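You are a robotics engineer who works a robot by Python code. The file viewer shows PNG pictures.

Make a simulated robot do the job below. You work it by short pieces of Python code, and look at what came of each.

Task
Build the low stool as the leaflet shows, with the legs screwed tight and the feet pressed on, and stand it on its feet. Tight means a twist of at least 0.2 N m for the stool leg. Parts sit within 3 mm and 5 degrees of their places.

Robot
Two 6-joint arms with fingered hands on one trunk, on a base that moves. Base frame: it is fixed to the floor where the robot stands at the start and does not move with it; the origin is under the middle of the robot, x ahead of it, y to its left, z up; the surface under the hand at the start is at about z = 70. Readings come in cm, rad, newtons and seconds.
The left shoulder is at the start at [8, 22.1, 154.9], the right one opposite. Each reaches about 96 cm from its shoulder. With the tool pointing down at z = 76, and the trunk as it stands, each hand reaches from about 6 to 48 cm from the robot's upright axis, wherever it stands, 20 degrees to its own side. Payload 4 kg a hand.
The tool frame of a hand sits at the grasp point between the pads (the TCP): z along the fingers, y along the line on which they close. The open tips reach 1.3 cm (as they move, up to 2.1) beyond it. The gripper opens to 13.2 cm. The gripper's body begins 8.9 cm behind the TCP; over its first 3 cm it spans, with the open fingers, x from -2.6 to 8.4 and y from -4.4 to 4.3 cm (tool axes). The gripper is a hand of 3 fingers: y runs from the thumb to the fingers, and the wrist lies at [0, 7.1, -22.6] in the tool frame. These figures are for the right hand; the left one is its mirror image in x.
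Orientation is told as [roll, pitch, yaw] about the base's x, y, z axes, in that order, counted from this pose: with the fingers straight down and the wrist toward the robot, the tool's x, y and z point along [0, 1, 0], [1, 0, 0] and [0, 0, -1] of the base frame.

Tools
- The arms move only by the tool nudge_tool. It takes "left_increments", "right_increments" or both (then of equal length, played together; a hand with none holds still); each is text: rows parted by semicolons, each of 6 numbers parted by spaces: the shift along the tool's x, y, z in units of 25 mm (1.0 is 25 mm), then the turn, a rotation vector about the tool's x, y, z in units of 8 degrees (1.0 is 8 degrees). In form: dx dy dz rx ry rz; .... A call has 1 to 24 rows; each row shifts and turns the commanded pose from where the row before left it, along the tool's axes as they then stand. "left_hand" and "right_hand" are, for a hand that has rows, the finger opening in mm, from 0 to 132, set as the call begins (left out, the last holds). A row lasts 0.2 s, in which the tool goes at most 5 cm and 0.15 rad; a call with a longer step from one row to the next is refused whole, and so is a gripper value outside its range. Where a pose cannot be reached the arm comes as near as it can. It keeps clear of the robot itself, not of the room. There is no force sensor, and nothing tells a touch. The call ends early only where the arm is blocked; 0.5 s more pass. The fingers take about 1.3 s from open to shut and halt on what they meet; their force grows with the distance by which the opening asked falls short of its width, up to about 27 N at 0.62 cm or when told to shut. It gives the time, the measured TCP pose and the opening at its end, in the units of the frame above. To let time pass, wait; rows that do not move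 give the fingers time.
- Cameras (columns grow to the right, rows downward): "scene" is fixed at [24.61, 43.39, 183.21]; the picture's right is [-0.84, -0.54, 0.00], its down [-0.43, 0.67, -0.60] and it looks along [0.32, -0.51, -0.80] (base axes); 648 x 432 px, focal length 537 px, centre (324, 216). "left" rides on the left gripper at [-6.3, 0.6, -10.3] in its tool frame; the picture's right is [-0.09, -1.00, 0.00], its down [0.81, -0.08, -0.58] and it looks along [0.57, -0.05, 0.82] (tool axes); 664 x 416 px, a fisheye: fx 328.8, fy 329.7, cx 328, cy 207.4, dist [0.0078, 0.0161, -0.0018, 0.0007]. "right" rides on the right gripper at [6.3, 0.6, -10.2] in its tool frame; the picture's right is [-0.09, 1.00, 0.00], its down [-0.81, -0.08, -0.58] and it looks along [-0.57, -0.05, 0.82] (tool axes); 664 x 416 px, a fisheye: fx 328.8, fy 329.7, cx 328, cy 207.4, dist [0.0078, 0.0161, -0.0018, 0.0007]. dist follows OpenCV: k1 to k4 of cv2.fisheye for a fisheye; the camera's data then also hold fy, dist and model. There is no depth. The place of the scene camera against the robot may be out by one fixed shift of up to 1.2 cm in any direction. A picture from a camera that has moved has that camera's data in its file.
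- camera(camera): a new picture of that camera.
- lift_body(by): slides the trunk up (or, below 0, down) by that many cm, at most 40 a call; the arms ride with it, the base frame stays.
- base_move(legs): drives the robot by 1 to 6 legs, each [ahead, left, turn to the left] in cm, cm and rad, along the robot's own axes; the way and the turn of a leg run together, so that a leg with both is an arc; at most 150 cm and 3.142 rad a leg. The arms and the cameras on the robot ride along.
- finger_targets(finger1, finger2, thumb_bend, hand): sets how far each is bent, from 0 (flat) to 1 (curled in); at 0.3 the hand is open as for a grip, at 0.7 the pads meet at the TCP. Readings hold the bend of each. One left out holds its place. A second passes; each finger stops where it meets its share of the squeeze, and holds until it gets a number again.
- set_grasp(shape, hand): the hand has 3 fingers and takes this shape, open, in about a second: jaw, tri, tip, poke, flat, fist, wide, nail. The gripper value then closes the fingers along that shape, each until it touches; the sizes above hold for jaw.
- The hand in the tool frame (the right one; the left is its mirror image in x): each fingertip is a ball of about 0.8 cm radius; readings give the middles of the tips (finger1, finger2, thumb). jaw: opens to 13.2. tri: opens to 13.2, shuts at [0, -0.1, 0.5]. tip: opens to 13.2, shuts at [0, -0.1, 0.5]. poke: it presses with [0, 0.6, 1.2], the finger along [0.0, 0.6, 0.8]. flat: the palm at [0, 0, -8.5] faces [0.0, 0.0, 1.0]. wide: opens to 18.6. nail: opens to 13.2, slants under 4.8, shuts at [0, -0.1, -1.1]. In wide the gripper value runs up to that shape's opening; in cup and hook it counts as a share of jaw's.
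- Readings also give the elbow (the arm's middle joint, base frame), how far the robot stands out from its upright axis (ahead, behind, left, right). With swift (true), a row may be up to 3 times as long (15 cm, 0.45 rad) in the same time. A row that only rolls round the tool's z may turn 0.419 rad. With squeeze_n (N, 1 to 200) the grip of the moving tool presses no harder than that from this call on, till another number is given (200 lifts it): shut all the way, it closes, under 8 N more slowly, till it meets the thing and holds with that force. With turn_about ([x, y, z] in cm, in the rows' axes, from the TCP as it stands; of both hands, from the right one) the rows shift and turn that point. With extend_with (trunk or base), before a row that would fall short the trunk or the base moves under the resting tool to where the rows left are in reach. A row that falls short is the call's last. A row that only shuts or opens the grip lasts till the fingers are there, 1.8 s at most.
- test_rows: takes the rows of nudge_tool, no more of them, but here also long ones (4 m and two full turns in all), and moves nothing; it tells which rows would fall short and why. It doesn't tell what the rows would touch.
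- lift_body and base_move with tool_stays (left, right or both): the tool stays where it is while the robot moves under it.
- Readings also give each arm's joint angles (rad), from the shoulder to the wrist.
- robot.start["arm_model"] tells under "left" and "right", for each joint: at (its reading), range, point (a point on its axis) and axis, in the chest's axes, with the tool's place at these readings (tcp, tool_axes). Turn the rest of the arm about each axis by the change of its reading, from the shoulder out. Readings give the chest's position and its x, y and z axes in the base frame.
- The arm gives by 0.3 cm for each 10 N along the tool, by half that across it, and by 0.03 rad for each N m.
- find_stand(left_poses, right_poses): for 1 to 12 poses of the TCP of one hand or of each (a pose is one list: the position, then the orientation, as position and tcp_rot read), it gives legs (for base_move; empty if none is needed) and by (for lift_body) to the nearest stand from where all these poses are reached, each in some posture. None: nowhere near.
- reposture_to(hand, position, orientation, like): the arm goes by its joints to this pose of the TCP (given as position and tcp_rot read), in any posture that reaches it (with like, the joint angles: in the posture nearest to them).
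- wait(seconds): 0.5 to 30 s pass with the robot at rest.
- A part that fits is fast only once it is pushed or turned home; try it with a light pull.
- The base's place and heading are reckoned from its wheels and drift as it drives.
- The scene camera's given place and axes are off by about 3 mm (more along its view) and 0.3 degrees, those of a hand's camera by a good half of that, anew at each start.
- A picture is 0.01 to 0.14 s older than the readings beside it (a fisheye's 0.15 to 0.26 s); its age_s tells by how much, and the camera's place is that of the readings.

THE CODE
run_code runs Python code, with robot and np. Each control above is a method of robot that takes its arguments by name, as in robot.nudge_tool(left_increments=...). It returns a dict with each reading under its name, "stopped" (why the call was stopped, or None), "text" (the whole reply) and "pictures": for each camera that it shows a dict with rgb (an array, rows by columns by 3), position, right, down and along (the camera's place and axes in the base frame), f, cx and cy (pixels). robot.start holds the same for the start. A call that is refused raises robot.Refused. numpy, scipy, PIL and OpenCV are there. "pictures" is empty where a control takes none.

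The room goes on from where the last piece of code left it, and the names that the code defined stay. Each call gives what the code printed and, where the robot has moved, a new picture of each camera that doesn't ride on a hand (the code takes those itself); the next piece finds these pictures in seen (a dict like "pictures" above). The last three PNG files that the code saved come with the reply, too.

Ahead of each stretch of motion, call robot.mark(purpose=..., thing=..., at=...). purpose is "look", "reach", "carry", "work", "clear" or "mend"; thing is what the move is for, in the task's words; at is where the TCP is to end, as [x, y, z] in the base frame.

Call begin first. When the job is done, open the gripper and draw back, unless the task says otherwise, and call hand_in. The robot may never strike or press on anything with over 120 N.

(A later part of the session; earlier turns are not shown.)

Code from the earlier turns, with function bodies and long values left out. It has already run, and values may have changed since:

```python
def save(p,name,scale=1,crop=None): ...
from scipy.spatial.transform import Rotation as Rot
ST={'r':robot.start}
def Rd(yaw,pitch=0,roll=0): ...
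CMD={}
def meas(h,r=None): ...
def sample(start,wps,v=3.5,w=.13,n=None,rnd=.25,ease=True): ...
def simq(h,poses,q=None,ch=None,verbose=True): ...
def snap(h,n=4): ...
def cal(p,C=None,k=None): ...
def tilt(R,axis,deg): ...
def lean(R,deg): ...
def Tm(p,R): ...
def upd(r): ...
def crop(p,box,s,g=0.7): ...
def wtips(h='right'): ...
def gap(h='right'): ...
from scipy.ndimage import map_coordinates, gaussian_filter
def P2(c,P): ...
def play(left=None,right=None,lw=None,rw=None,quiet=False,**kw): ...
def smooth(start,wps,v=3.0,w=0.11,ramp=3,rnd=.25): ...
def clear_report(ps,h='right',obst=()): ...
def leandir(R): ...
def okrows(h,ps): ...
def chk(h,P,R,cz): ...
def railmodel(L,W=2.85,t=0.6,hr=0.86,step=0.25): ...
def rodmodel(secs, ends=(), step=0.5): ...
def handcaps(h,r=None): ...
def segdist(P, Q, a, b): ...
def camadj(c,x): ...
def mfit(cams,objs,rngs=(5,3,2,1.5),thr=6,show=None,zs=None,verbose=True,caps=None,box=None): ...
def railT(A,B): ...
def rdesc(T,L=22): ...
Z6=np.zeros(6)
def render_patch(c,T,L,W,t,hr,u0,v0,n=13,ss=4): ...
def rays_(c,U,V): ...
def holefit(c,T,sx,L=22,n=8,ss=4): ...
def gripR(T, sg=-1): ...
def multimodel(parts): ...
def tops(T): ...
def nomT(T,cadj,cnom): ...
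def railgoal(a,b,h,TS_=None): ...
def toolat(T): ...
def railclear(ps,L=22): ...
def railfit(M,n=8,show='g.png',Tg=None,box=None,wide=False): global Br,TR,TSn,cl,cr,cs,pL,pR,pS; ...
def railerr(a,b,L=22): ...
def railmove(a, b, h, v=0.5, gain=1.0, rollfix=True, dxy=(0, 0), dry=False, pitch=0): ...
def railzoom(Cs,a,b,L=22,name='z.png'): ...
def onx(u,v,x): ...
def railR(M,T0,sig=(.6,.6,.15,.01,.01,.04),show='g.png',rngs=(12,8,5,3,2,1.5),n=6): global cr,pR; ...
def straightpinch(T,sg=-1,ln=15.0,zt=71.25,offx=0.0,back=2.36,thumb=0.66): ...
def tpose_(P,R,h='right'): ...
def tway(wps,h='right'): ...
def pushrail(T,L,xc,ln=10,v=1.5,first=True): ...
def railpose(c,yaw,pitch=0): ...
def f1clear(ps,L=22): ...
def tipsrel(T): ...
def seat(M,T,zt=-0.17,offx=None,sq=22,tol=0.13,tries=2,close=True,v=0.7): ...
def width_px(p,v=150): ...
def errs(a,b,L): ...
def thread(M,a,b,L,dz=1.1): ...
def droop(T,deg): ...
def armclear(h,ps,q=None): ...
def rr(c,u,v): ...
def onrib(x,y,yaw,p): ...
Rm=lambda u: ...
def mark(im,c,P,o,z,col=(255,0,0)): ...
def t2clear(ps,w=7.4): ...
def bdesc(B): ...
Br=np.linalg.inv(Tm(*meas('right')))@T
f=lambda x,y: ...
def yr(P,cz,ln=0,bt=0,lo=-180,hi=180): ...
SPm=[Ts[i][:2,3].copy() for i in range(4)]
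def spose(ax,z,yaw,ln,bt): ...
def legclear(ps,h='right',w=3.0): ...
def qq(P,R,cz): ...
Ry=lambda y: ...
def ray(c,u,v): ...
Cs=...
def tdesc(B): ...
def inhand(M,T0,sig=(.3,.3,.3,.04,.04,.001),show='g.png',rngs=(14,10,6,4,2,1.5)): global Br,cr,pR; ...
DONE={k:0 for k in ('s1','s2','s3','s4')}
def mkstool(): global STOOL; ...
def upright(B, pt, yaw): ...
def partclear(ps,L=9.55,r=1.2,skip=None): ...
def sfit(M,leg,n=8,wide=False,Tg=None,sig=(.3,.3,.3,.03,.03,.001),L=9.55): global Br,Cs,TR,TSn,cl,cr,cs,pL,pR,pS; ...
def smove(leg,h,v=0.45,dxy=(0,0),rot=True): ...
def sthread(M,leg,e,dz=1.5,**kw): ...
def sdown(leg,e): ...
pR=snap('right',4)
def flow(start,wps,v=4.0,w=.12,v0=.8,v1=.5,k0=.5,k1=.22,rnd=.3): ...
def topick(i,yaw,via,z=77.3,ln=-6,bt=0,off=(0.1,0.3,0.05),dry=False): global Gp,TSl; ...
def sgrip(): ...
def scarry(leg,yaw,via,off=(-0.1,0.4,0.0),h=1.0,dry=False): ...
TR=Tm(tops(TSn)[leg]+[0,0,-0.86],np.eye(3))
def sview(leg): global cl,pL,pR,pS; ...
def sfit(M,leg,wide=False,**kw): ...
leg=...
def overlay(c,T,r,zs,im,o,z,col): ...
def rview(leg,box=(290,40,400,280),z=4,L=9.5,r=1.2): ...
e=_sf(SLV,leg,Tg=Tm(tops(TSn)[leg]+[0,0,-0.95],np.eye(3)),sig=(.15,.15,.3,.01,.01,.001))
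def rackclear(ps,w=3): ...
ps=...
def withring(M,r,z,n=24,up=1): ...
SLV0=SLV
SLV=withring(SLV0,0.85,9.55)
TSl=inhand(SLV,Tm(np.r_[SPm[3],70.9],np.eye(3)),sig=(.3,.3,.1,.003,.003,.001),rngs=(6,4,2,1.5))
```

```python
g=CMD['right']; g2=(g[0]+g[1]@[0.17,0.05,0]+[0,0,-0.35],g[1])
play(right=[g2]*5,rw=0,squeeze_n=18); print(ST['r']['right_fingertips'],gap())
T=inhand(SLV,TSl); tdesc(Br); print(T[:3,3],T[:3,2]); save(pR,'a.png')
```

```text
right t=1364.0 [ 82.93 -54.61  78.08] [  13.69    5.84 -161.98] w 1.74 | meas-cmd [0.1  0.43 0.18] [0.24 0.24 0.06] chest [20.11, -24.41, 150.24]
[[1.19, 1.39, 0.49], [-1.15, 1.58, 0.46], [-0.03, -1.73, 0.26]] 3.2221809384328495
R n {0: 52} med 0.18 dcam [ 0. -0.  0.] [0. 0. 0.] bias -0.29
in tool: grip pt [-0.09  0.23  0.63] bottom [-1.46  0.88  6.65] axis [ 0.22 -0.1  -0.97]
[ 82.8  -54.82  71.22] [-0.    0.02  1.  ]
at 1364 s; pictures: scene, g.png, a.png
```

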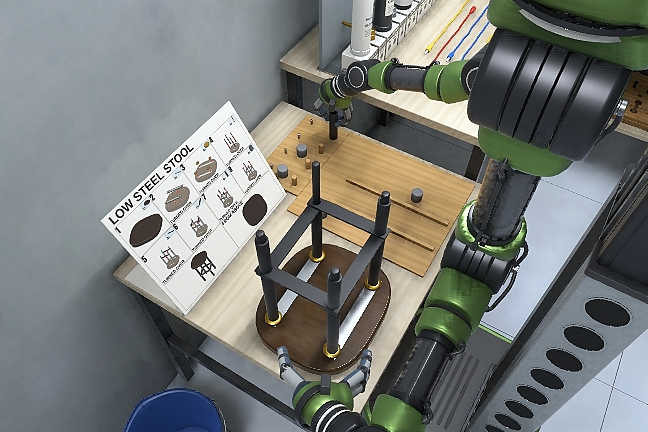

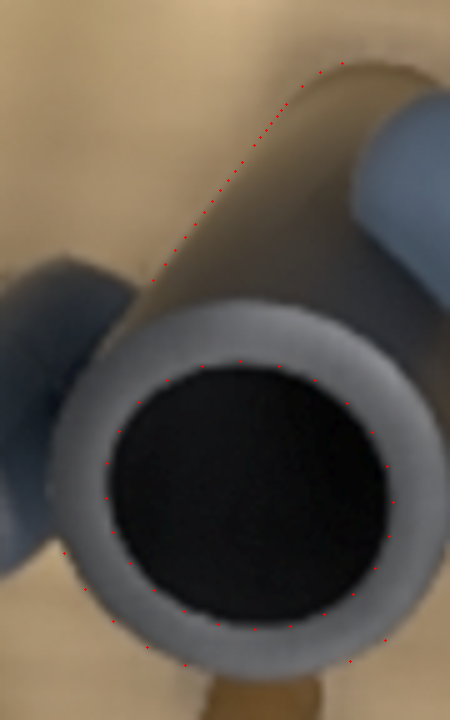

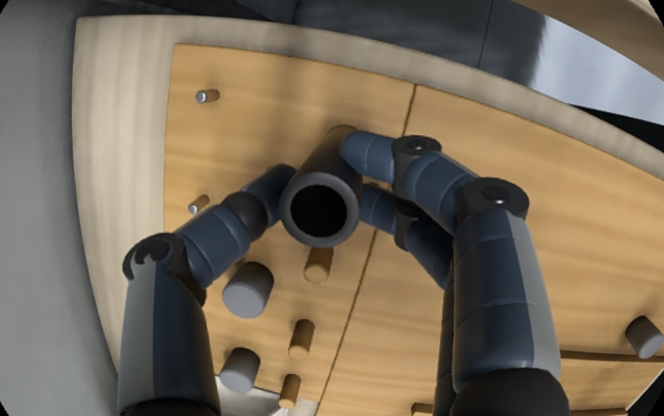

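```python
leg='s2'; tt=tops(TSn)[leg]; G=upright(Br,tt+[0,-0.35,1.2],-95); g=CMD['right']; Ry=lambda y: upright(Br,tt,y)[1]
ps=flow(g,[(g[0]+[0,0,5],g[1]),(g[0]+[-2,3,11],g[1]),(np.array([73,-38,103.]),Ry(-130)),(G[0]+[2,-6,1.2],G[1]),G],v=3.6,w=.12,v0=.6,k0=.35,v1=.6,k1=.3,rnd=.35)
print(len(ps),partclear(ps,skip=leg),partclear(ps),legclear(ps,w=1.8),rackclear(ps,1.8)); simq('right',ps)
if okrows('right',ps) and partclear(ps)>0.8:
    robot.mark(purpose='carry',thing='sleeve',at=[round(float(v),1) for v in G[0]])
    play(right=ps); upd(robot.wait(seconds=0.5)); print(gap())
    T=inhand(SLV,Tm(*meas('right'))@Br,sig=(.5,.5,.3,.06,.06,.001),show='b.png'); tdesc(Br)
    e=sfit(SLV,leg); rview(leg,box=(270,60,400,260))
```

```text
23 12.6 1.2 7.3 [2.8 1.9 8.5]
right 23 rows; err 0.01 margin (0.298, 'row', 17, 'joint', 4) max dq 0.16 q [-0.62  0.17  2.19  0.46 -1.64  2.4 ]
right t=1369.9 [ 63.27 -15.88 114.7 ] [ 12.89   6.25 -94.42] w 1.73 | meas-cmd [-0.13  0.13  0.08] [ 0.22 -0.12 -0.11] chest [20.04, -24.38, 150.19]
3.0858548248418947
R n {0: 24} med 0.32 dcam [ 0. -0.  0.] [0. 0. 0.] bias -0.02
in tool: grip pt [ 0.54  0.13 -0.74] bottom [-1.36  0.04  5.16] axis [ 0.31  0.01 -0.95]
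R n {'st': 158, 'F': 10} med 0.30 dcam [ 0.05 -0.04 -0.15] [-0.17 -0.22 -0.07] bias 0.27
L n {'st': 425, 'F': 25} med 0.20 dcam [-0.28  0.   -0.17] [-0.32  0.29 -0.16] bias -0.10
S n {'st': 404, 'F': 19} med 0.31 dcam [-0.  0. -0.] [-0. -0.  0.] bias -0.11
s2 bottom-top [0.02 0.8  2.9 ] tilt deg [ 2.34 -9.24] sd [0.06 0.09 0.09]
in tool: grip pt [ 0.63  0.09 -0.73] bottom [-1.07 -0.22  5.22] axis [ 0.27  0.05 -0.96]
at 1370 s; pictures: scene, b.png, g.png, a.png
```

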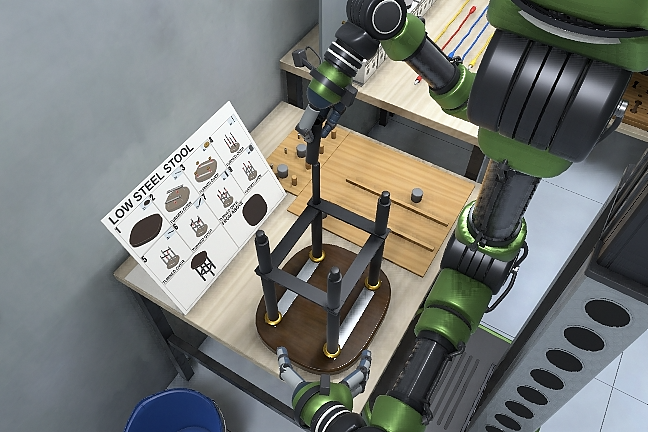

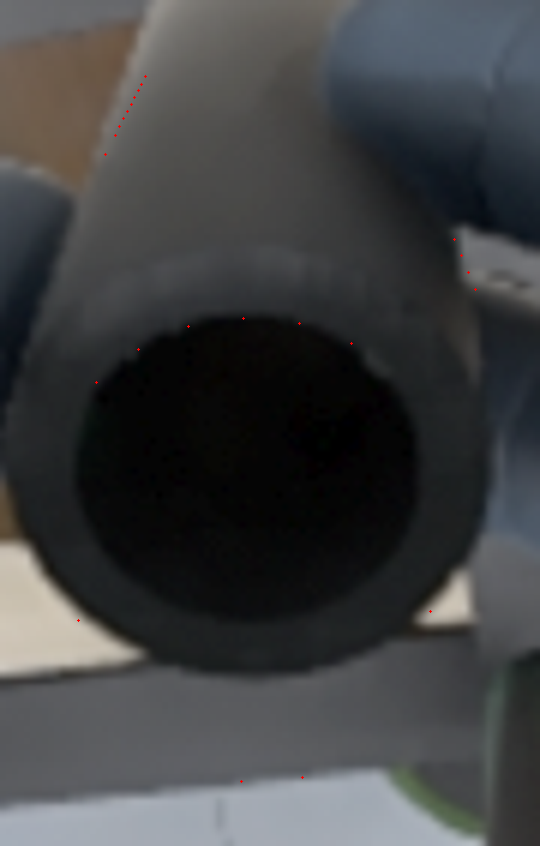

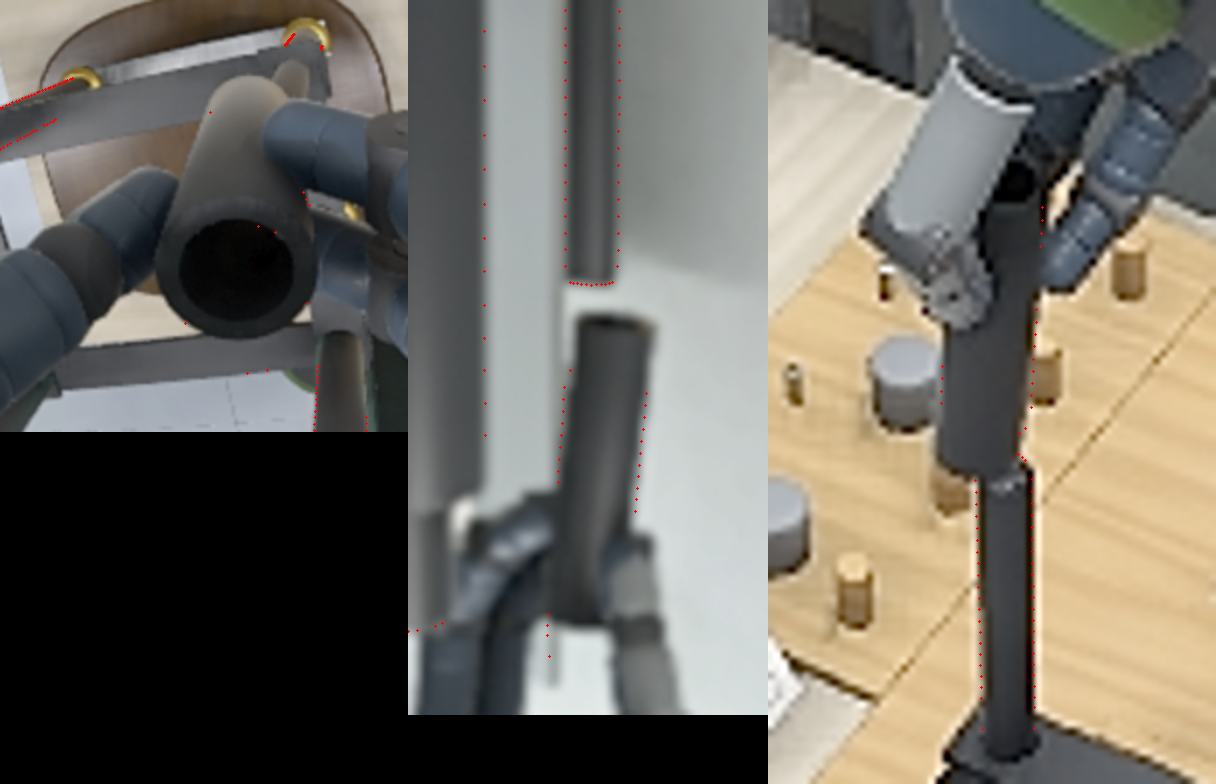

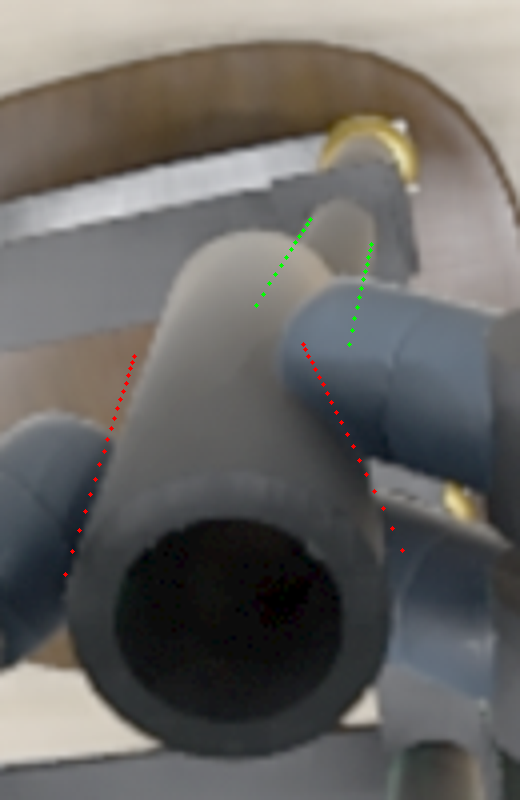

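```python
Tt=Tm(*meas('right')); res=[]
def score(M,T,Cs):
    s=0
    for k,c in Cs.items():
        img=gaussian_filter(np.sqrt(np.asarray(c['rgb'],float).mean(-1))*12,0.6); cp=np.array(c['position']); P,Tg,O=M['f'](T[:3,:3].T@(cp-T[:3,3])); W_=lambda P:P@T[:3,:3].T+T[:3,3]
        uv=P2(c,W_(P)); tg=P2(c,W_(P+.02*Tg))-uv; tg/=np.linalg.norm(tg,axis=1)[:,None]+1e-9; nr=np.c_[-tg[:,1],tg[:,0]]; nr*=np.sign(((P2(c,W_(P+.02*O))-uv)*nr).sum(1))[:,None]
        sm=lambda Q: map_coordinates(img,[Q[:,1],Q[:,0]],order=1,mode='nearest'); s+=np.clip(sm(uv+nr)-sm(uv-nr),-2,12).sum()
    return s
def search(M,Cs,gp=(0,.28,.45),zs=(6.6,6.8,7.0),ax=np.arange(0,.27,.02),ay=np.arange(-.12,.02,.02),dx=(-.2,0,.2)):
    Tt=Tm(*meas('right')); best=(-1e9,None)
    for a in ax:
        for b in ay:
            v=np.array([a,b,-np.sqrt(1-a*a-b*b)]); x=np.cross([0,1,0],v); x/=np.linalg.norm(x); R=np.c_[x,np.cross(v,x),v]
            for z in zs:
                for d in dx:
                    T=Tt@Tm(np.array(gp)+[d,0,0]-z*v,R); s=score(M,T,Cs)
                    if s>best[0]: best=(s,T,(a,b,z,d))
    return best
b=search(SLV,Cs); print(b[0],b[2])
e=sfit(SLV,leg,Tg=b[1],sig=(.2,.2,.2,.02,.02,.001)); rview(leg,box=(270,60,400,260))
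```

```text
1930.1191502544777 (np.float64(0.16), np.float64(-0.059999999999999984), 6.6, 0.2)
R n {'st': 158, 'F': 33} med 0.27 dcam [ 0.03 -0.04 -0.13] [-0.13 -0.17 -0.09] bias 0.27
L n {'st': 426, 'F': 48} med 0.19 dcam [-0.27 -0.01 -0.16] [-0.28  0.26 -0.14] bias -0.09
S n {'st': 402, 'F': 28} med 0.30 dcam [ 0.  0. -0.] [-0.  0.  0.] bias -0.10
s2 bottom-top [0.69 0.2  1.33] tilt deg [-4.  -3.3] sd [0.06 0.07 0.06]
in tool: grip pt [0.26 0.23 0.75] bottom [-0.72  0.52  6.87] axis [ 0.16 -0.05 -0.99]
at 1370 s; pictures: g.png, a.png
```

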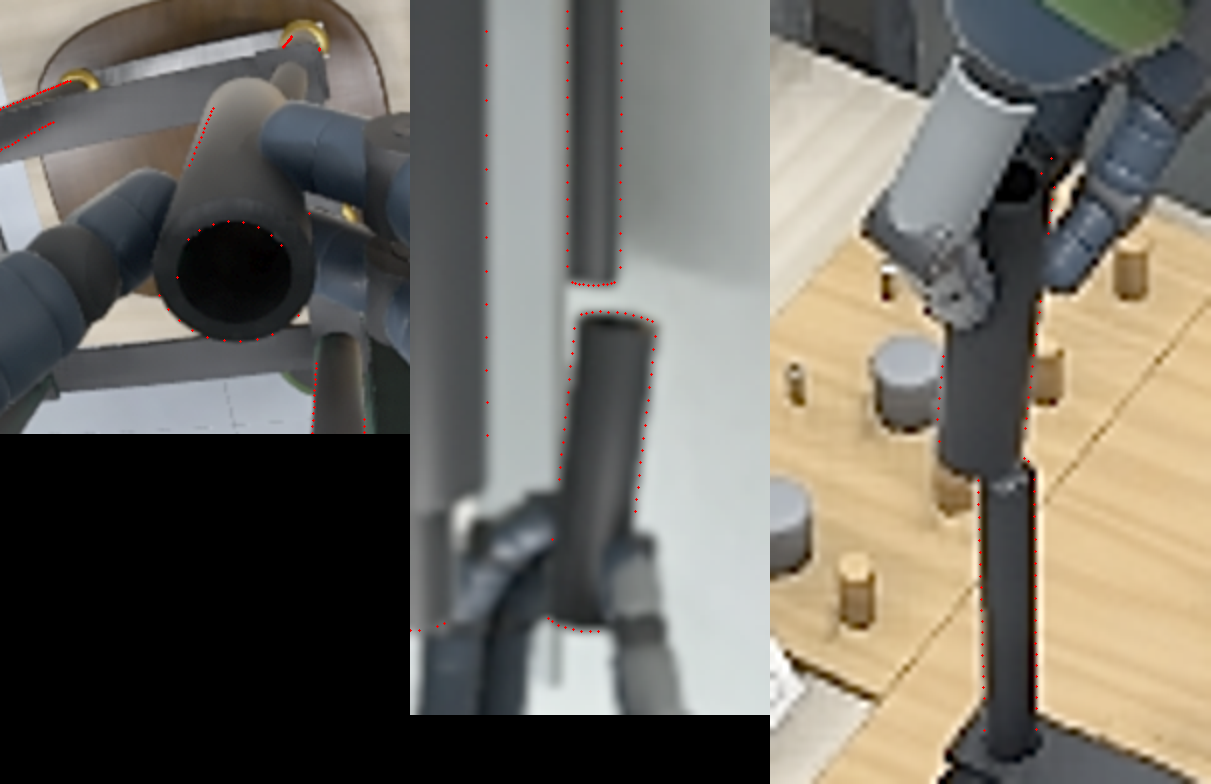

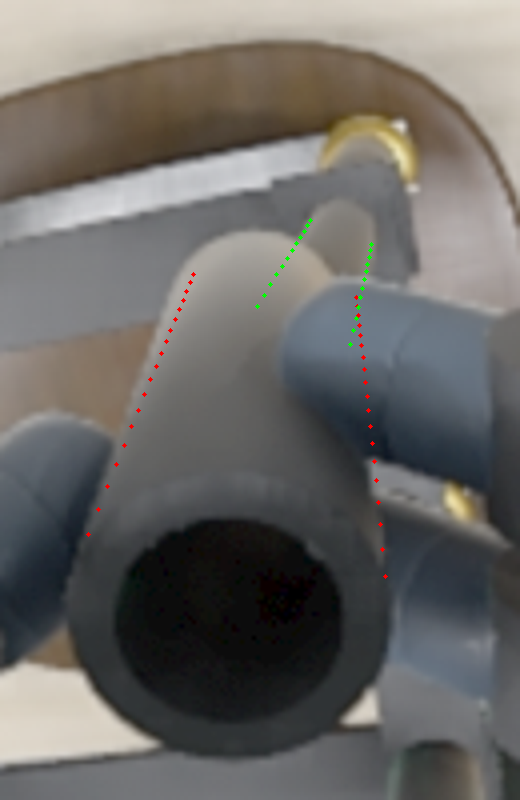

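```python
def tweak(T,db,L=9.55):
    top=(T@[0,0,L,1])[:3]; b=T[:3,3]+db; v=(top-b)/np.linalg.norm(top-b); return Tm(b,Rot.from_rotvec(np.cross(T[:3,2],v)).as_matrix()@T[:3,:3])
TR=tweak(TR,np.array([-0.1,0.16,0])); Br=np.linalg.inv(Tm(*meas('right')))@TR
smove(leg,0.4); Tg=Tm(*meas('right'))@Br; print(Tg[:3,3]-tops(TSn)[leg])
e=sfit(SLV,leg,sig=(.15,.15,.2,.01,.01,.001)); rview(leg,box=(270,60,400,260))
```

```text
right t=1371.9 [ 63.15 -15.55 113.76] [  9.68   1.6  -94.6 ] w 1.71 | meas-cmd [-0.07  0.31  0.03] [ 0.09  0.03 -0.07] chest [20.04, -24.37, 150.19]
[-0.03  0.13  0.33]
R n {'st': 139, 'F': 40} med 0.27 dcam [-0.17 -0.18 -0.36] [-0.11  0.02 -0.2 ] bias 0.27
L n {'st': 417, 'F': 40} med 0.20 dcam [-0.26 -0.08 -0.16] [-0.38  0.26 -0.15] bias -0.11
S n {'st': 394, 'F': 35} med 0.28 dcam [-0. -0. -0.] [0. 0. 0.] bias -0.08
s2 bottom-top [-0.14  0.13  0.31] tilt deg [0.26 0.76] sd [0.05 0.05 0.07]
in tool: grip pt [0.12 0.13 0.79] bottom [-0.94  0.37  6.89] axis [ 0.17 -0.04 -0.98]
at 1372 s; pictures: scene, g.png, a.png
```

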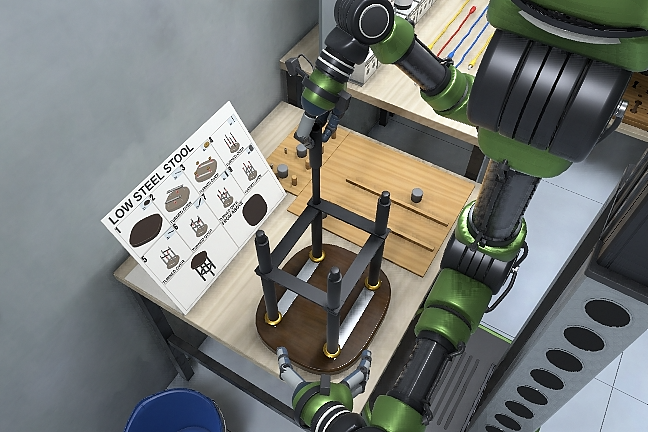

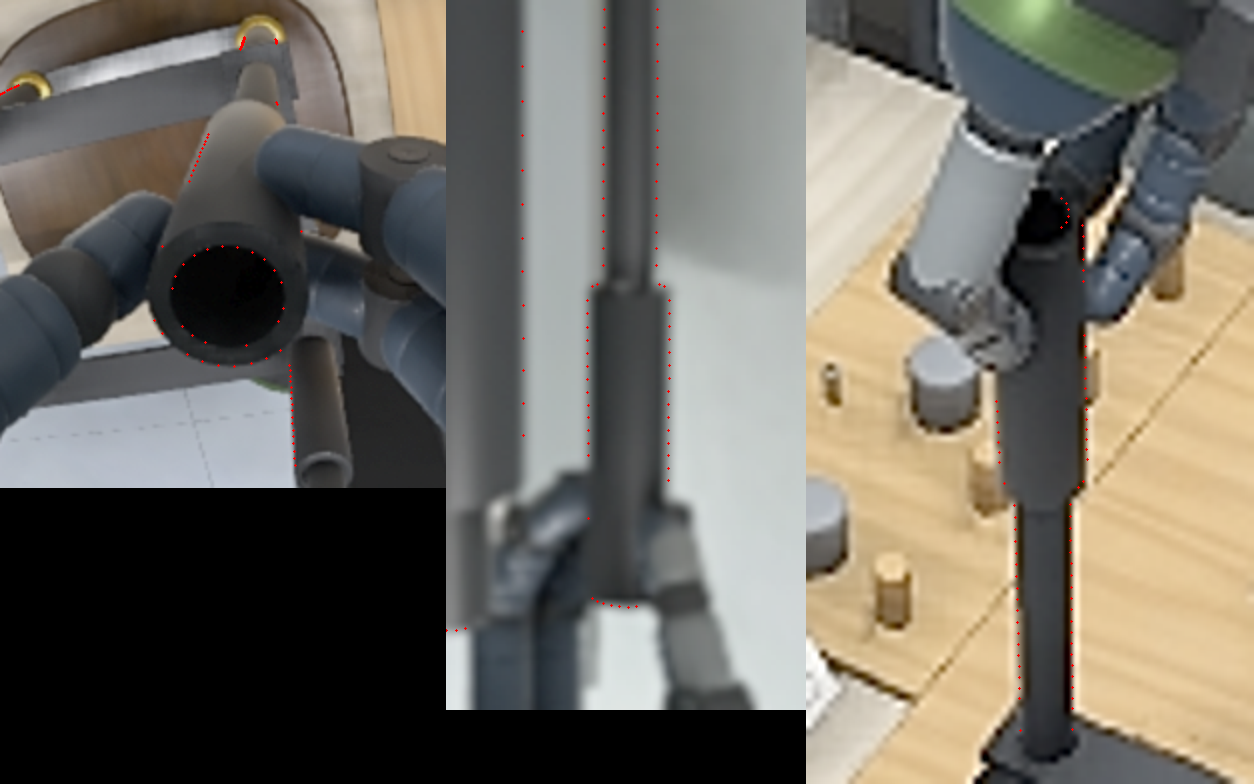

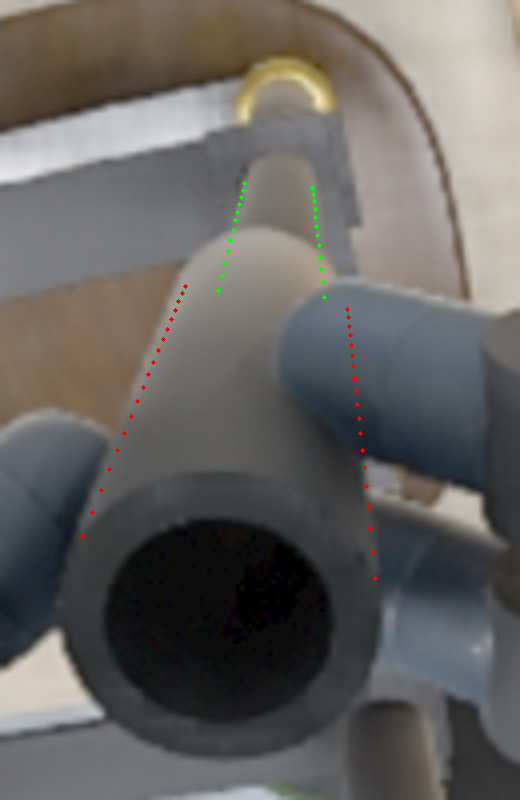

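```python
TR=tweak(TR,np.array([-0.06,0.09,0])); Br=np.linalg.inv(Tm(*meas('right')))@TR; Bk=Br.copy()
g=CMD['right']; play(right=[(g[0]+[0.17,-0.2,0],g[1])]*2); upd(robot.wait(seconds=0.5)); Tg=Tm(*meas('right'))@Br; print(Tg[:3,3]-tops(TSn)[leg])
e=sfit(SLV,leg,sig=(.1,.1,.2,.005,.005,.001)); rview(leg,box=(300,85,380,165),z=10)
```

```text
right t=1373.2 [ 63.35 -15.76 113.72] [  9.68   1.49 -94.6 ] w 1.71 | meas-cmd [-0.04  0.3  -0.01] [-0.02  0.04 -0.07] chest [20.06, -24.37, 150.19]
[ 0.01 -0.02  0.28]
R n {'st': 140, 'F': 31} med 0.26 dcam [-0.13 -0.19 -0.21] [-0.09  0.22 -0.22] bias 0.25
L n {'st': 422, 'F': 38} med 0.20 dcam [-0.28 -0.08 -0.16] [-0.33  0.26 -0.15] bias -0.11
S n {'st': 395, 'F': 36} med 0.28 dcam [-0. -0. -0.] [0. 0. 0.] bias -0.08
s2 bottom-top [-0.02 -0.05  0.25] tilt deg [0.39 0.55] sd [0.04 0.05 0.07]
in tool: grip pt [0.04 0.11 0.84] bottom [-1.04  0.34  6.94] axis [ 0.17 -0.04 -0.98]
at 1374 s; pictures: scene, g.png, a.png
```

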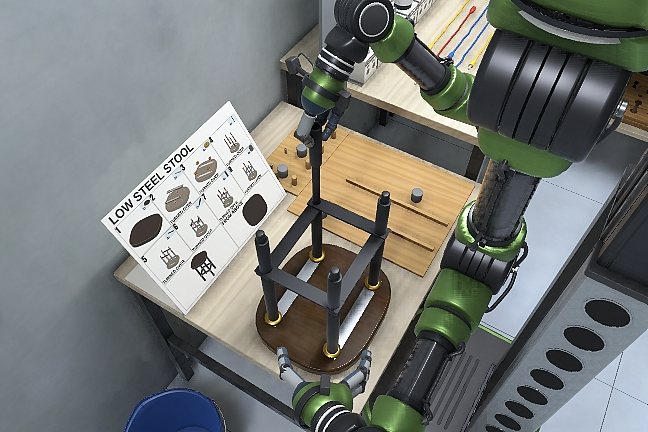

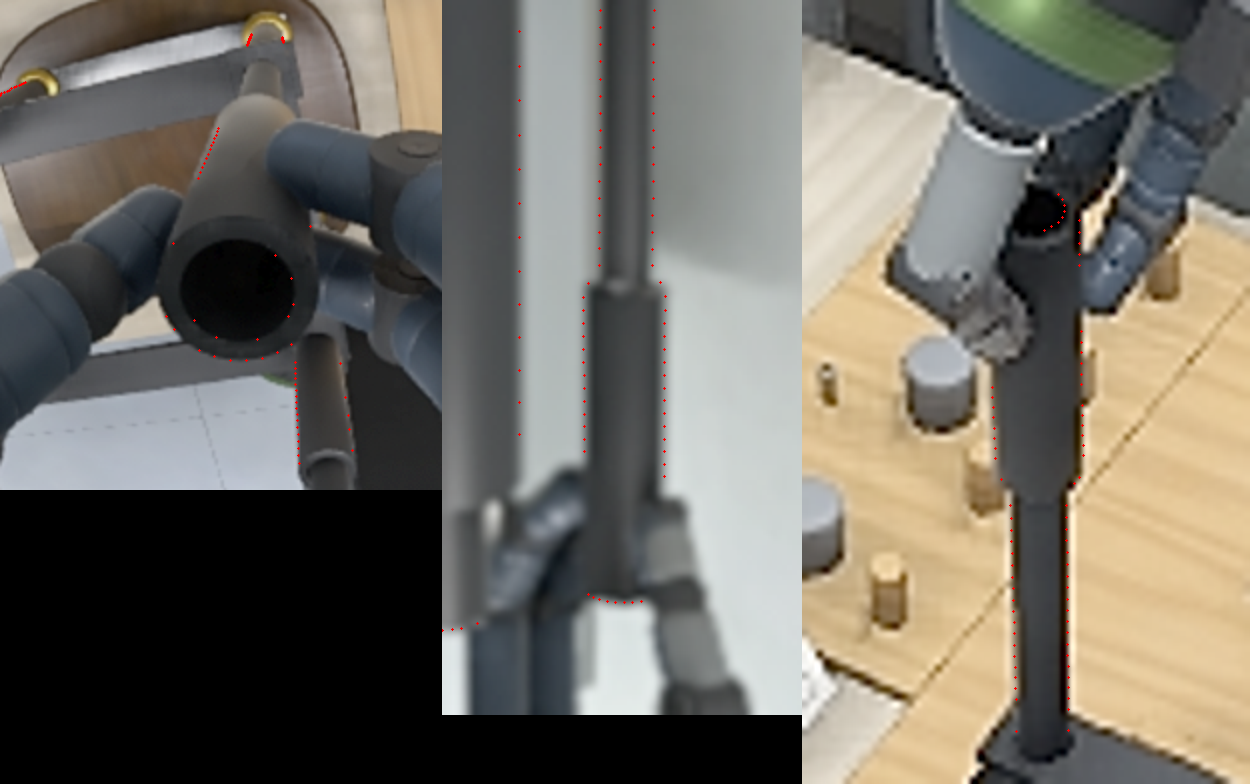

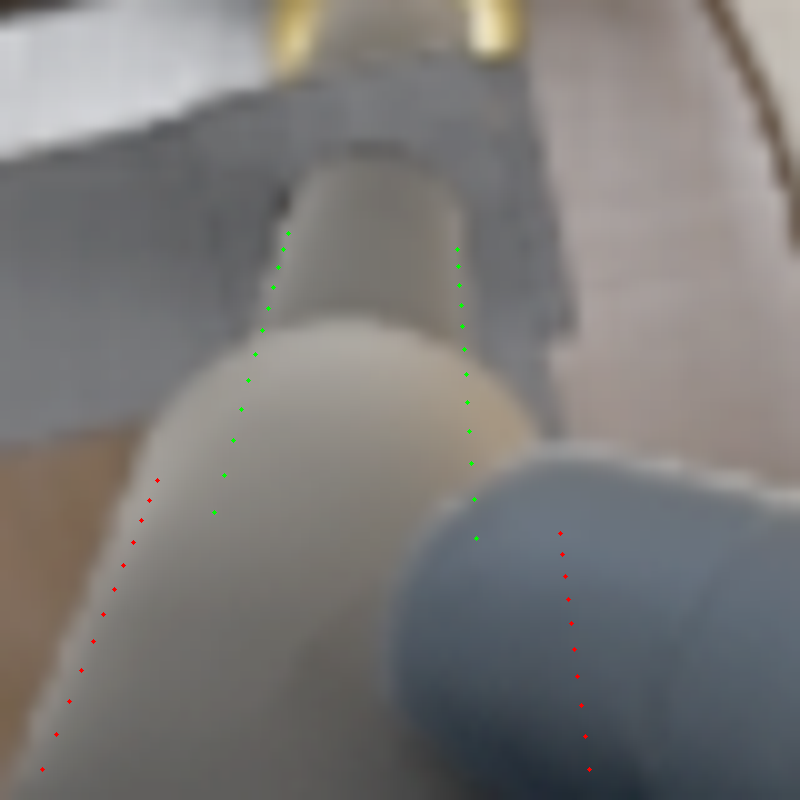

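```python
g=CMD['right']; d=np.array([0.04,-0.04,0]); m0=meas('right')[0]
ps=sample(g,[(g[0]+d+[0,0,-0.25],g[1]),(g[0]+d+[0,0,-1.3],g[1])],v=0.3,rnd=0,ease=False); play(right=ps+[ps[-1]]); upd(robot.wait(seconds=0.5)); print(meas('right')[0]-m0,gap())
e=sfit(SLV,leg,sig=(.1,.1,.3,.01,.01,.001))
```

```text
right t=1375.0 [ 63.5  -15.79 112.45] [  9.68   1.49 -94.6 ] w 1.71 | meas-cmd [0.07 0.31 0.02] [-0.02  0.04 -0.07] chest [20.04, -24.37, 150.19]
[ 0.16 -0.01 -1.27] 3.0858548248418947
R n {'st': 147, 'F': 45} med 0.30 dcam [-0.17 -0.29 -0.25] [-0.02 -0.02 -0.17] bias 0.28
L n {'st': 415, 'F': 38} med 0.22 dcam [-0.27 -0.06 -0.18] [-0.38  0.27 -0.15] bias -0.08
S n {'st': 391, 'F': 34} med 0.29 dcam [ 0. -0. -0.] [ 0. -0.  0.] bias -0.09
s2 bottom-top [ 0.1  -0.12 -1.06] tilt deg [1.19 0.88] sd [0.05 0.05 0.07]
in tool: grip pt [0.08 0.11 0.84] bottom [-1.08  0.38  6.93] axis [ 0.19 -0.04 -0.98]
at 1376 s; pictures: scene, g.png
```

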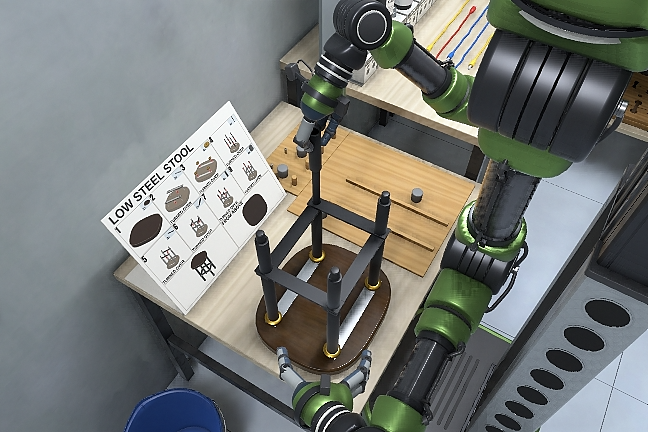

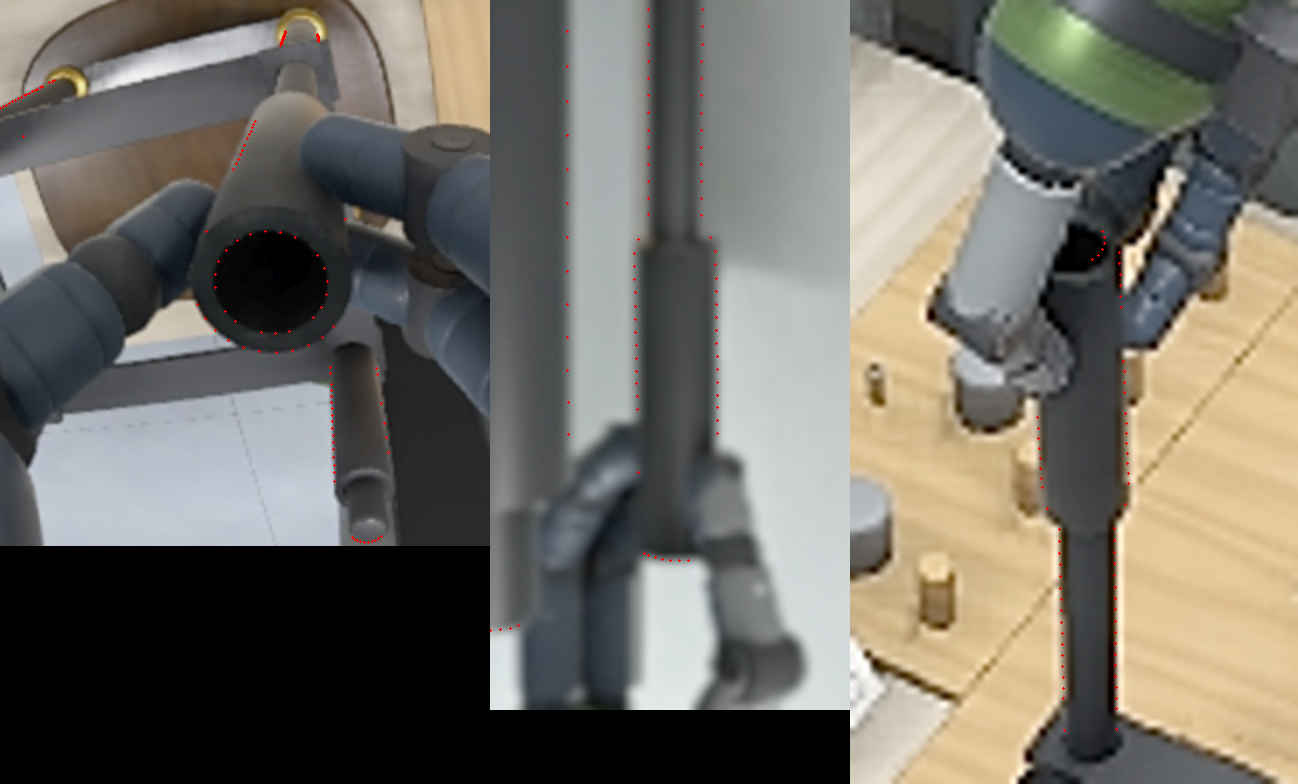

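```python
e=np.array([0.04,-0.04,-1.02]); sdown(leg,e); DONE[leg]=1; mkstool(); sview(leg)
```

```text
right t=1378.6 [ 63.35 -15.75 101.92] [  9.68   1.49 -94.6 ] w 1.72 | meas-cmd [0.09 0.4  0.22] [-0.02  0.04 -0.07] chest [20.02, -24.4, 150.19]
3.0586802709665486
at 1379 s; pictures: scene, z.png
```

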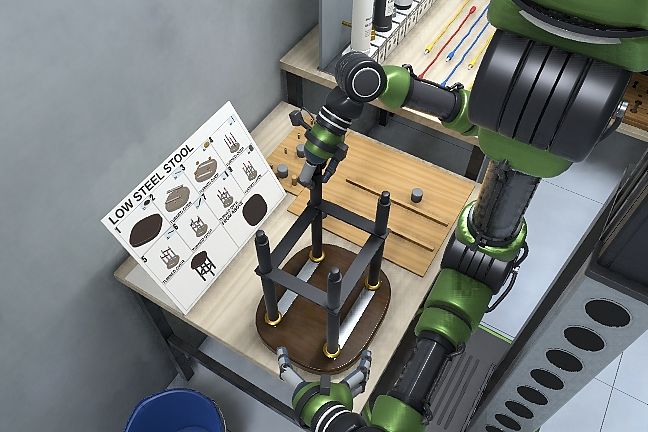

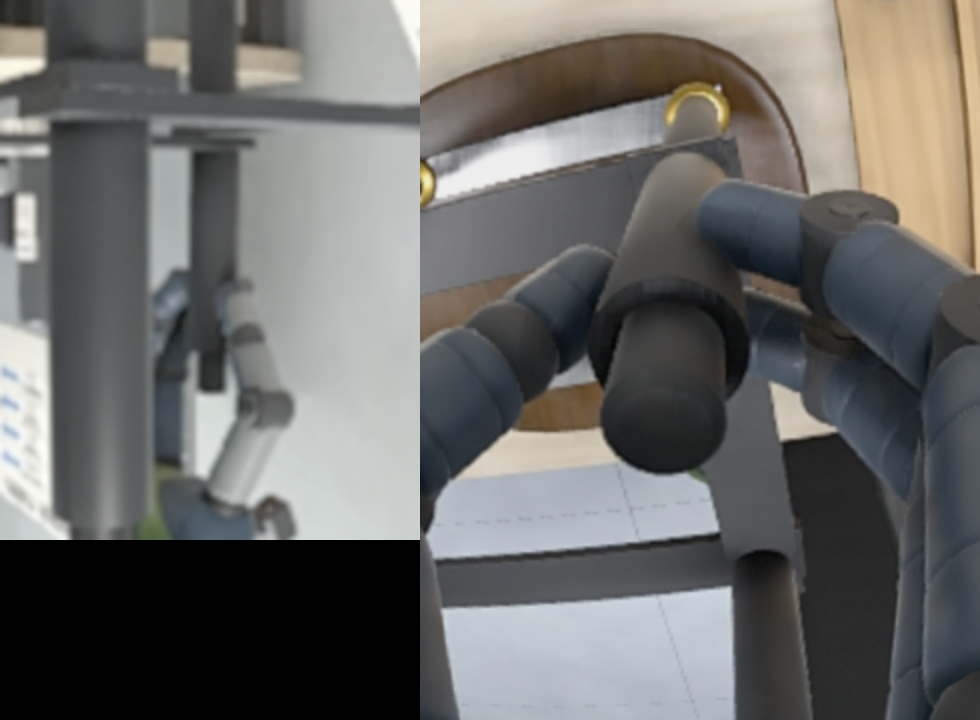

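```python
def chroma(c):
    d=dict(c); im=np.asarray(c['rgb'],float); v=np.clip((im[...,0]-im[...,2])/(im.mean(-1)+25)*300+40,0,255); d['rgb']=np.repeat(v[...,None],3,-1).astype(np.uint8); return d
FT=rodmodel([(1.45,0,3.0)],ends=[(1.45,3.0,1),(1.45,0,-1)],step=.3)
cs=cal(snap('scene',12)); FP=[(51.9,-46.8),(70.4,-28.9),(87,-35.5),(87,-43.5)]
Cs,Ts,sd=mfit({'S':(chroma(cs),Z6)},{i:(FT,Tm(np.r_[FP[i],70.8],np.eye(3)),[.6,.6,.02,.002,.002,.001]) for i in (0,2,3)},show='g.png',rngs=(3,2.5,2,1.5,1.5),caps={})
for i in Ts: print(i,Ts[i][:3,3]); FP[i]=Ts[i][:2,3].copy()
def fpose(ax,z,yaw,ln=0,bt=0):
    R=tilt(lean(Rd(yaw),ln),[0,1,0],bt); return (np.r_[ax[:2],z]-R@[0,.2,.45],R)
t=tops(TSn)
for cz in (150.2,146,144):
    print(cz,'f1',[qq(*fpose(FP[0],72.6,y),cz) for y in (-100,-88)],'f2',[qq(*fpose(FP[1],72.6,y),cz) for y in (-130,-110,-90)])
    for i in (2,3): print('   f',i+1,[qq(*fpose(FP[i],72.6,y,ln),cz) for y in (-165,-155,-145) for ln in (0,-4)])
    for k in t: print('   ',k,[qq(*fpose(t[k],110,y),cz) for y in (-100,-90,-80)])
```

```text
S n {0: 31, 2: 37, 3: 31} med 0.18 dcam [ 0.  0. -0.] [-0.  0.  0.] bias -0.91
0 [ 51.99 -47.09  70.8 ]
2 [ 87.19 -34.95  70.8 ]
3 [ 87.   -44.28  70.8 ]
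150.2 f1 ['0.67(4) w-1.34', '0.55(4) w-1.46'] f2 ['0.86(2) w-0.59', '0.77(2) w-0.81', '0.63(2) w-1.01']
   f 3 ['-0.09(3) w0.16X', '0.25(2) w-0.06X', '0.22(5) w-0.35X', '0.35(5) w-0.30X', '0.40(2) w-0.42X', '0.41(2) w-0.38X']
   f 4 ['0.19(5) w-0.35X', '0.36(5) w-0.30X', '0.43(2) w-0.42X', '0.54(2) w-0.39X', '0.40(2) w-0.52X', '0.47(2) w-0.49X']
    s1 ['0.22(2) w-1.68', '0.24(2) w-1.74', '0.20(4) w-1.81']
    s2 ['0.32(4) w-1.69', '0.25(4) w-1.76', '0.17(4) w-1.84']
    s3 ['0.06(5) w-1.51', '0.22(5) w-1.54', '0.37(5) w-1.59']
    s4 ['0.30(5) w-1.44', '0.46(5) w-1.49', '0.46(4) w-1.55']
146 f1 ['0.57(4) w-1.43', '0.45(4) w-1.56'] f2 ['0.74(5) w-0.73', '1.03(2) w-0.94', '0.85(4) w-1.15']
   f 3 ['0.04(2) w-0.16X', '0.22(5) w-0.16X', '0.08(2) w-0.21X', '0.18(2) w-0.24X', '0.42(2) w-0.49X', '0.23(2) w-0.37X']
   f 4 ['0.40(5) w-0.39X', '0.18(2) w-0.23X', '0.11(2) w-0.35X', '0.05(2) w-0.32X', '0.19(2) w-0.49X', '0.04(2) w-0.45X']
    s1 ['0.16(2) w-1.82', '0.14(4) w-1.87', '0.08(4) w-1.93']
    s2 ['0.21(4) w-1.79', '0.15(4) w-1.86', '0.08(4) w-1.92']
    s3 ['0.04(5) w-1.62', '0.19(5) w-1.64', '0.32(4) w-1.68']
    s4 ['0.27(5) w-1.53', '0.42(5) w-1.57', '0.37(4) w-1.63']
144 f1 ['0.53(4) w-1.48', '0.40(4) w-1.60'] f2 ['0.69(5) w-0.79', '1.02(4) w-0.99', '0.80(4) w-1.21']
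   f 3 ['0.04(2) w-0.18X', '0.13(5) w-0.28', '0.04(2) w-0.25X', '0.33(2) w-0.33', '0.12(2) w-0.39X', '0.18(2) w-0.40X']
   f 4 ['0.38(2) w-0.40', '0.51(5) w-0.40', '0.28(2) w-0.45', '0.47(2) w-0.48', '0.08(2) w-0.49X', '0.32(2) w-0.56']
    s1 ['0.12(4) w-1.89', '0.08(4) w-1.93', '0.03(4) w-1.98']
    s2 ['0.16(4) w-1.84', '0.11(4) w-1.90', '0.04(4) w-1.97']
    s3 ['0.04(5) w-1.67', '0.18(5) w-1.69', '0.28(4) w-1.73']
    s4 ['0.25(5) w-1.57', '0.39(4) w-1.62', '0.34(4) w-1.67']
at 1379 s; pictures: g.png
```

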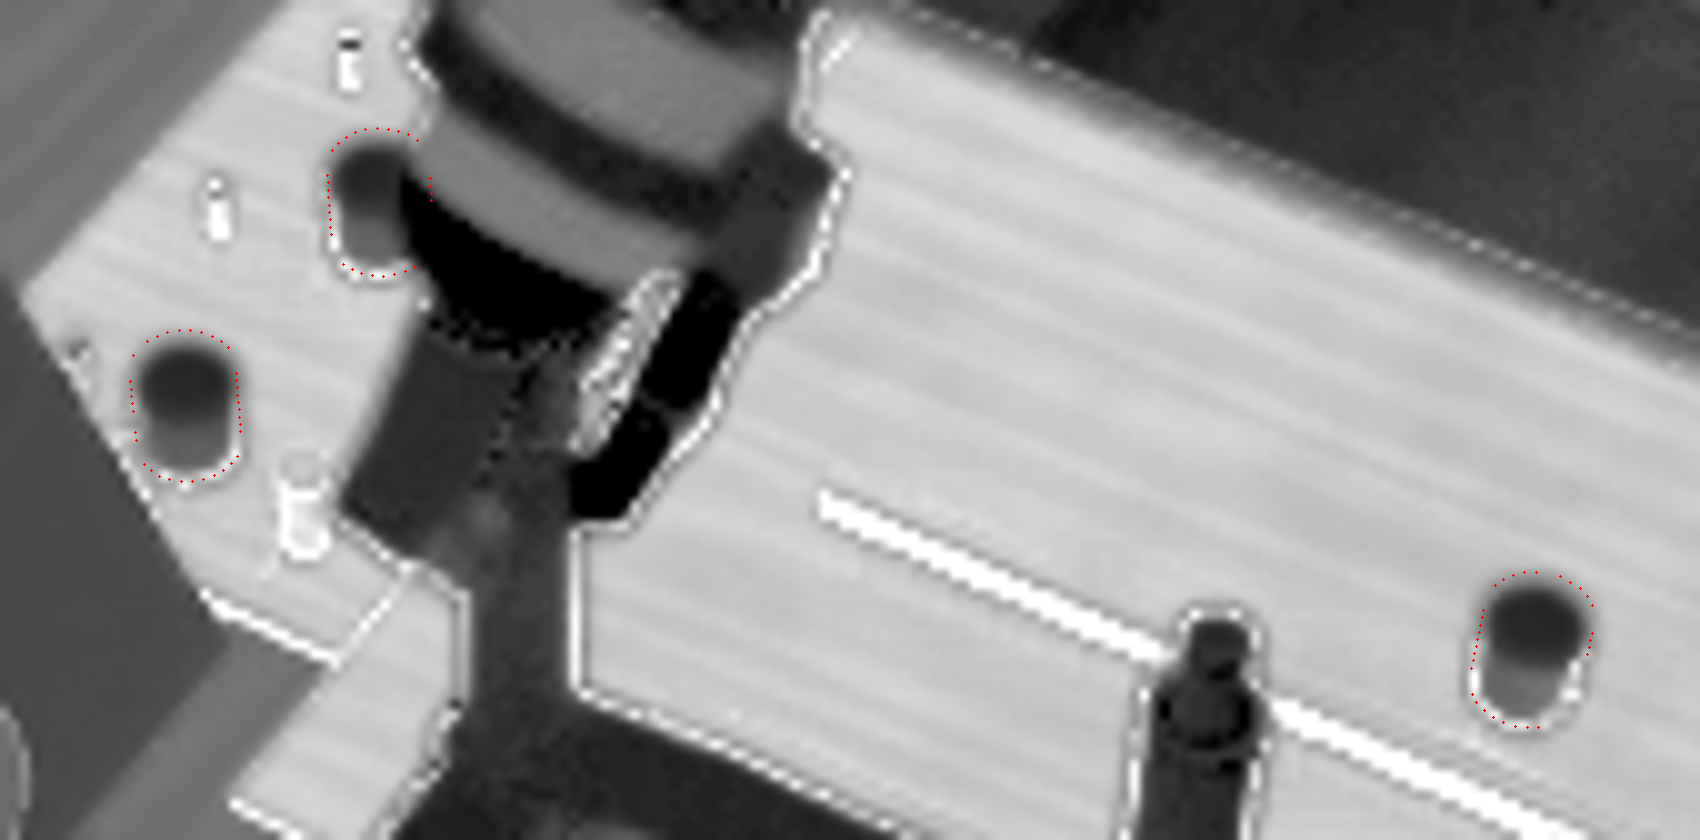

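```python
g=CMD['right']; up=(g[0]+[0,0,8.2],g[1]); Gp=fpose((51.95,-46.95),75.3,-90); Gc=(Gp[0]-[0.05,0.2,0.05],Gp[1])
pa=[g]*2+smooth(g,[up],v=2.5,ramp=2,rnd=0)
pb=flow(up,[(np.array([60,-27,110.]),Rd(-92)),(np.array([54,-42,92.]),Rd(-90)),(Gc[0]+[0,0,5],Gc[1]),Gc],v=4.2,w=.13,v0=1.5,k1=.3)
print(len(pa),len(pb),legclear(pb),t2clear(pb,3.3)); simq('right',pa+pb)
if okrows('right',pa+pb) and legclear(pb)>1.8:
    robot.mark(purpose='clear',thing='sleeve',at=[round(float(v),1) for v in up[0]])
    play(right=pa,rw=46,quiet=True)
    robot.mark(purpose='reach',thing='foot',at=[round(float(v),1) for v in Gp[0]-[0,0,2.7]])
    play(right=pb); upd(robot.wait(seconds=0.5))
    pR=snap('right',6); cr=cal(pR); save(pR,'a.png'); pL=snap('left',6); crop(pL,(200,130,480,360),3,.6).save('b.png')
    Cs,Ts,sd=mfit({'R':(chroma(cr),Z6)},{0:(FT,Tm(np.r_[FP[0],70.8],np.eye(3)),[.5,.5,.1,.003,.003,.001])},show='g.png',rngs=(14,10,6,4,2,1.5)); print(Ts[0][:3,3],wtips())
```

```text
8 18 3.1 8.3
right 26 rows; err 0.01 margin (0.159, 'row', 11, 'joint', 4) max dq 0.13 q [ 0.3  -0.25  1.49  0.66 -1.5   1.13]
right t=1386.8 [ 52.11 -46.69  75.69] [  0.    -0.17 -90.13] w 4.67 | meas-cmd [ 0.21  0.26 -0.01] [-0.17  0.   -0.13] chest [20.0, -24.39, 150.26]
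R n {0: 40} med 0.23 dcam [ 0. -0. -0.] [0. 0. 0.] bias 0.35
[ 51.53 -46.93  70.8 ] [[ 53.26 -49.78  75.22]
 [ 50.91 -49.71  75.16]
 [ 52.14 -43.6   75.33]]
at 1387 s; pictures: scene, a.png, b.png, g.png
```

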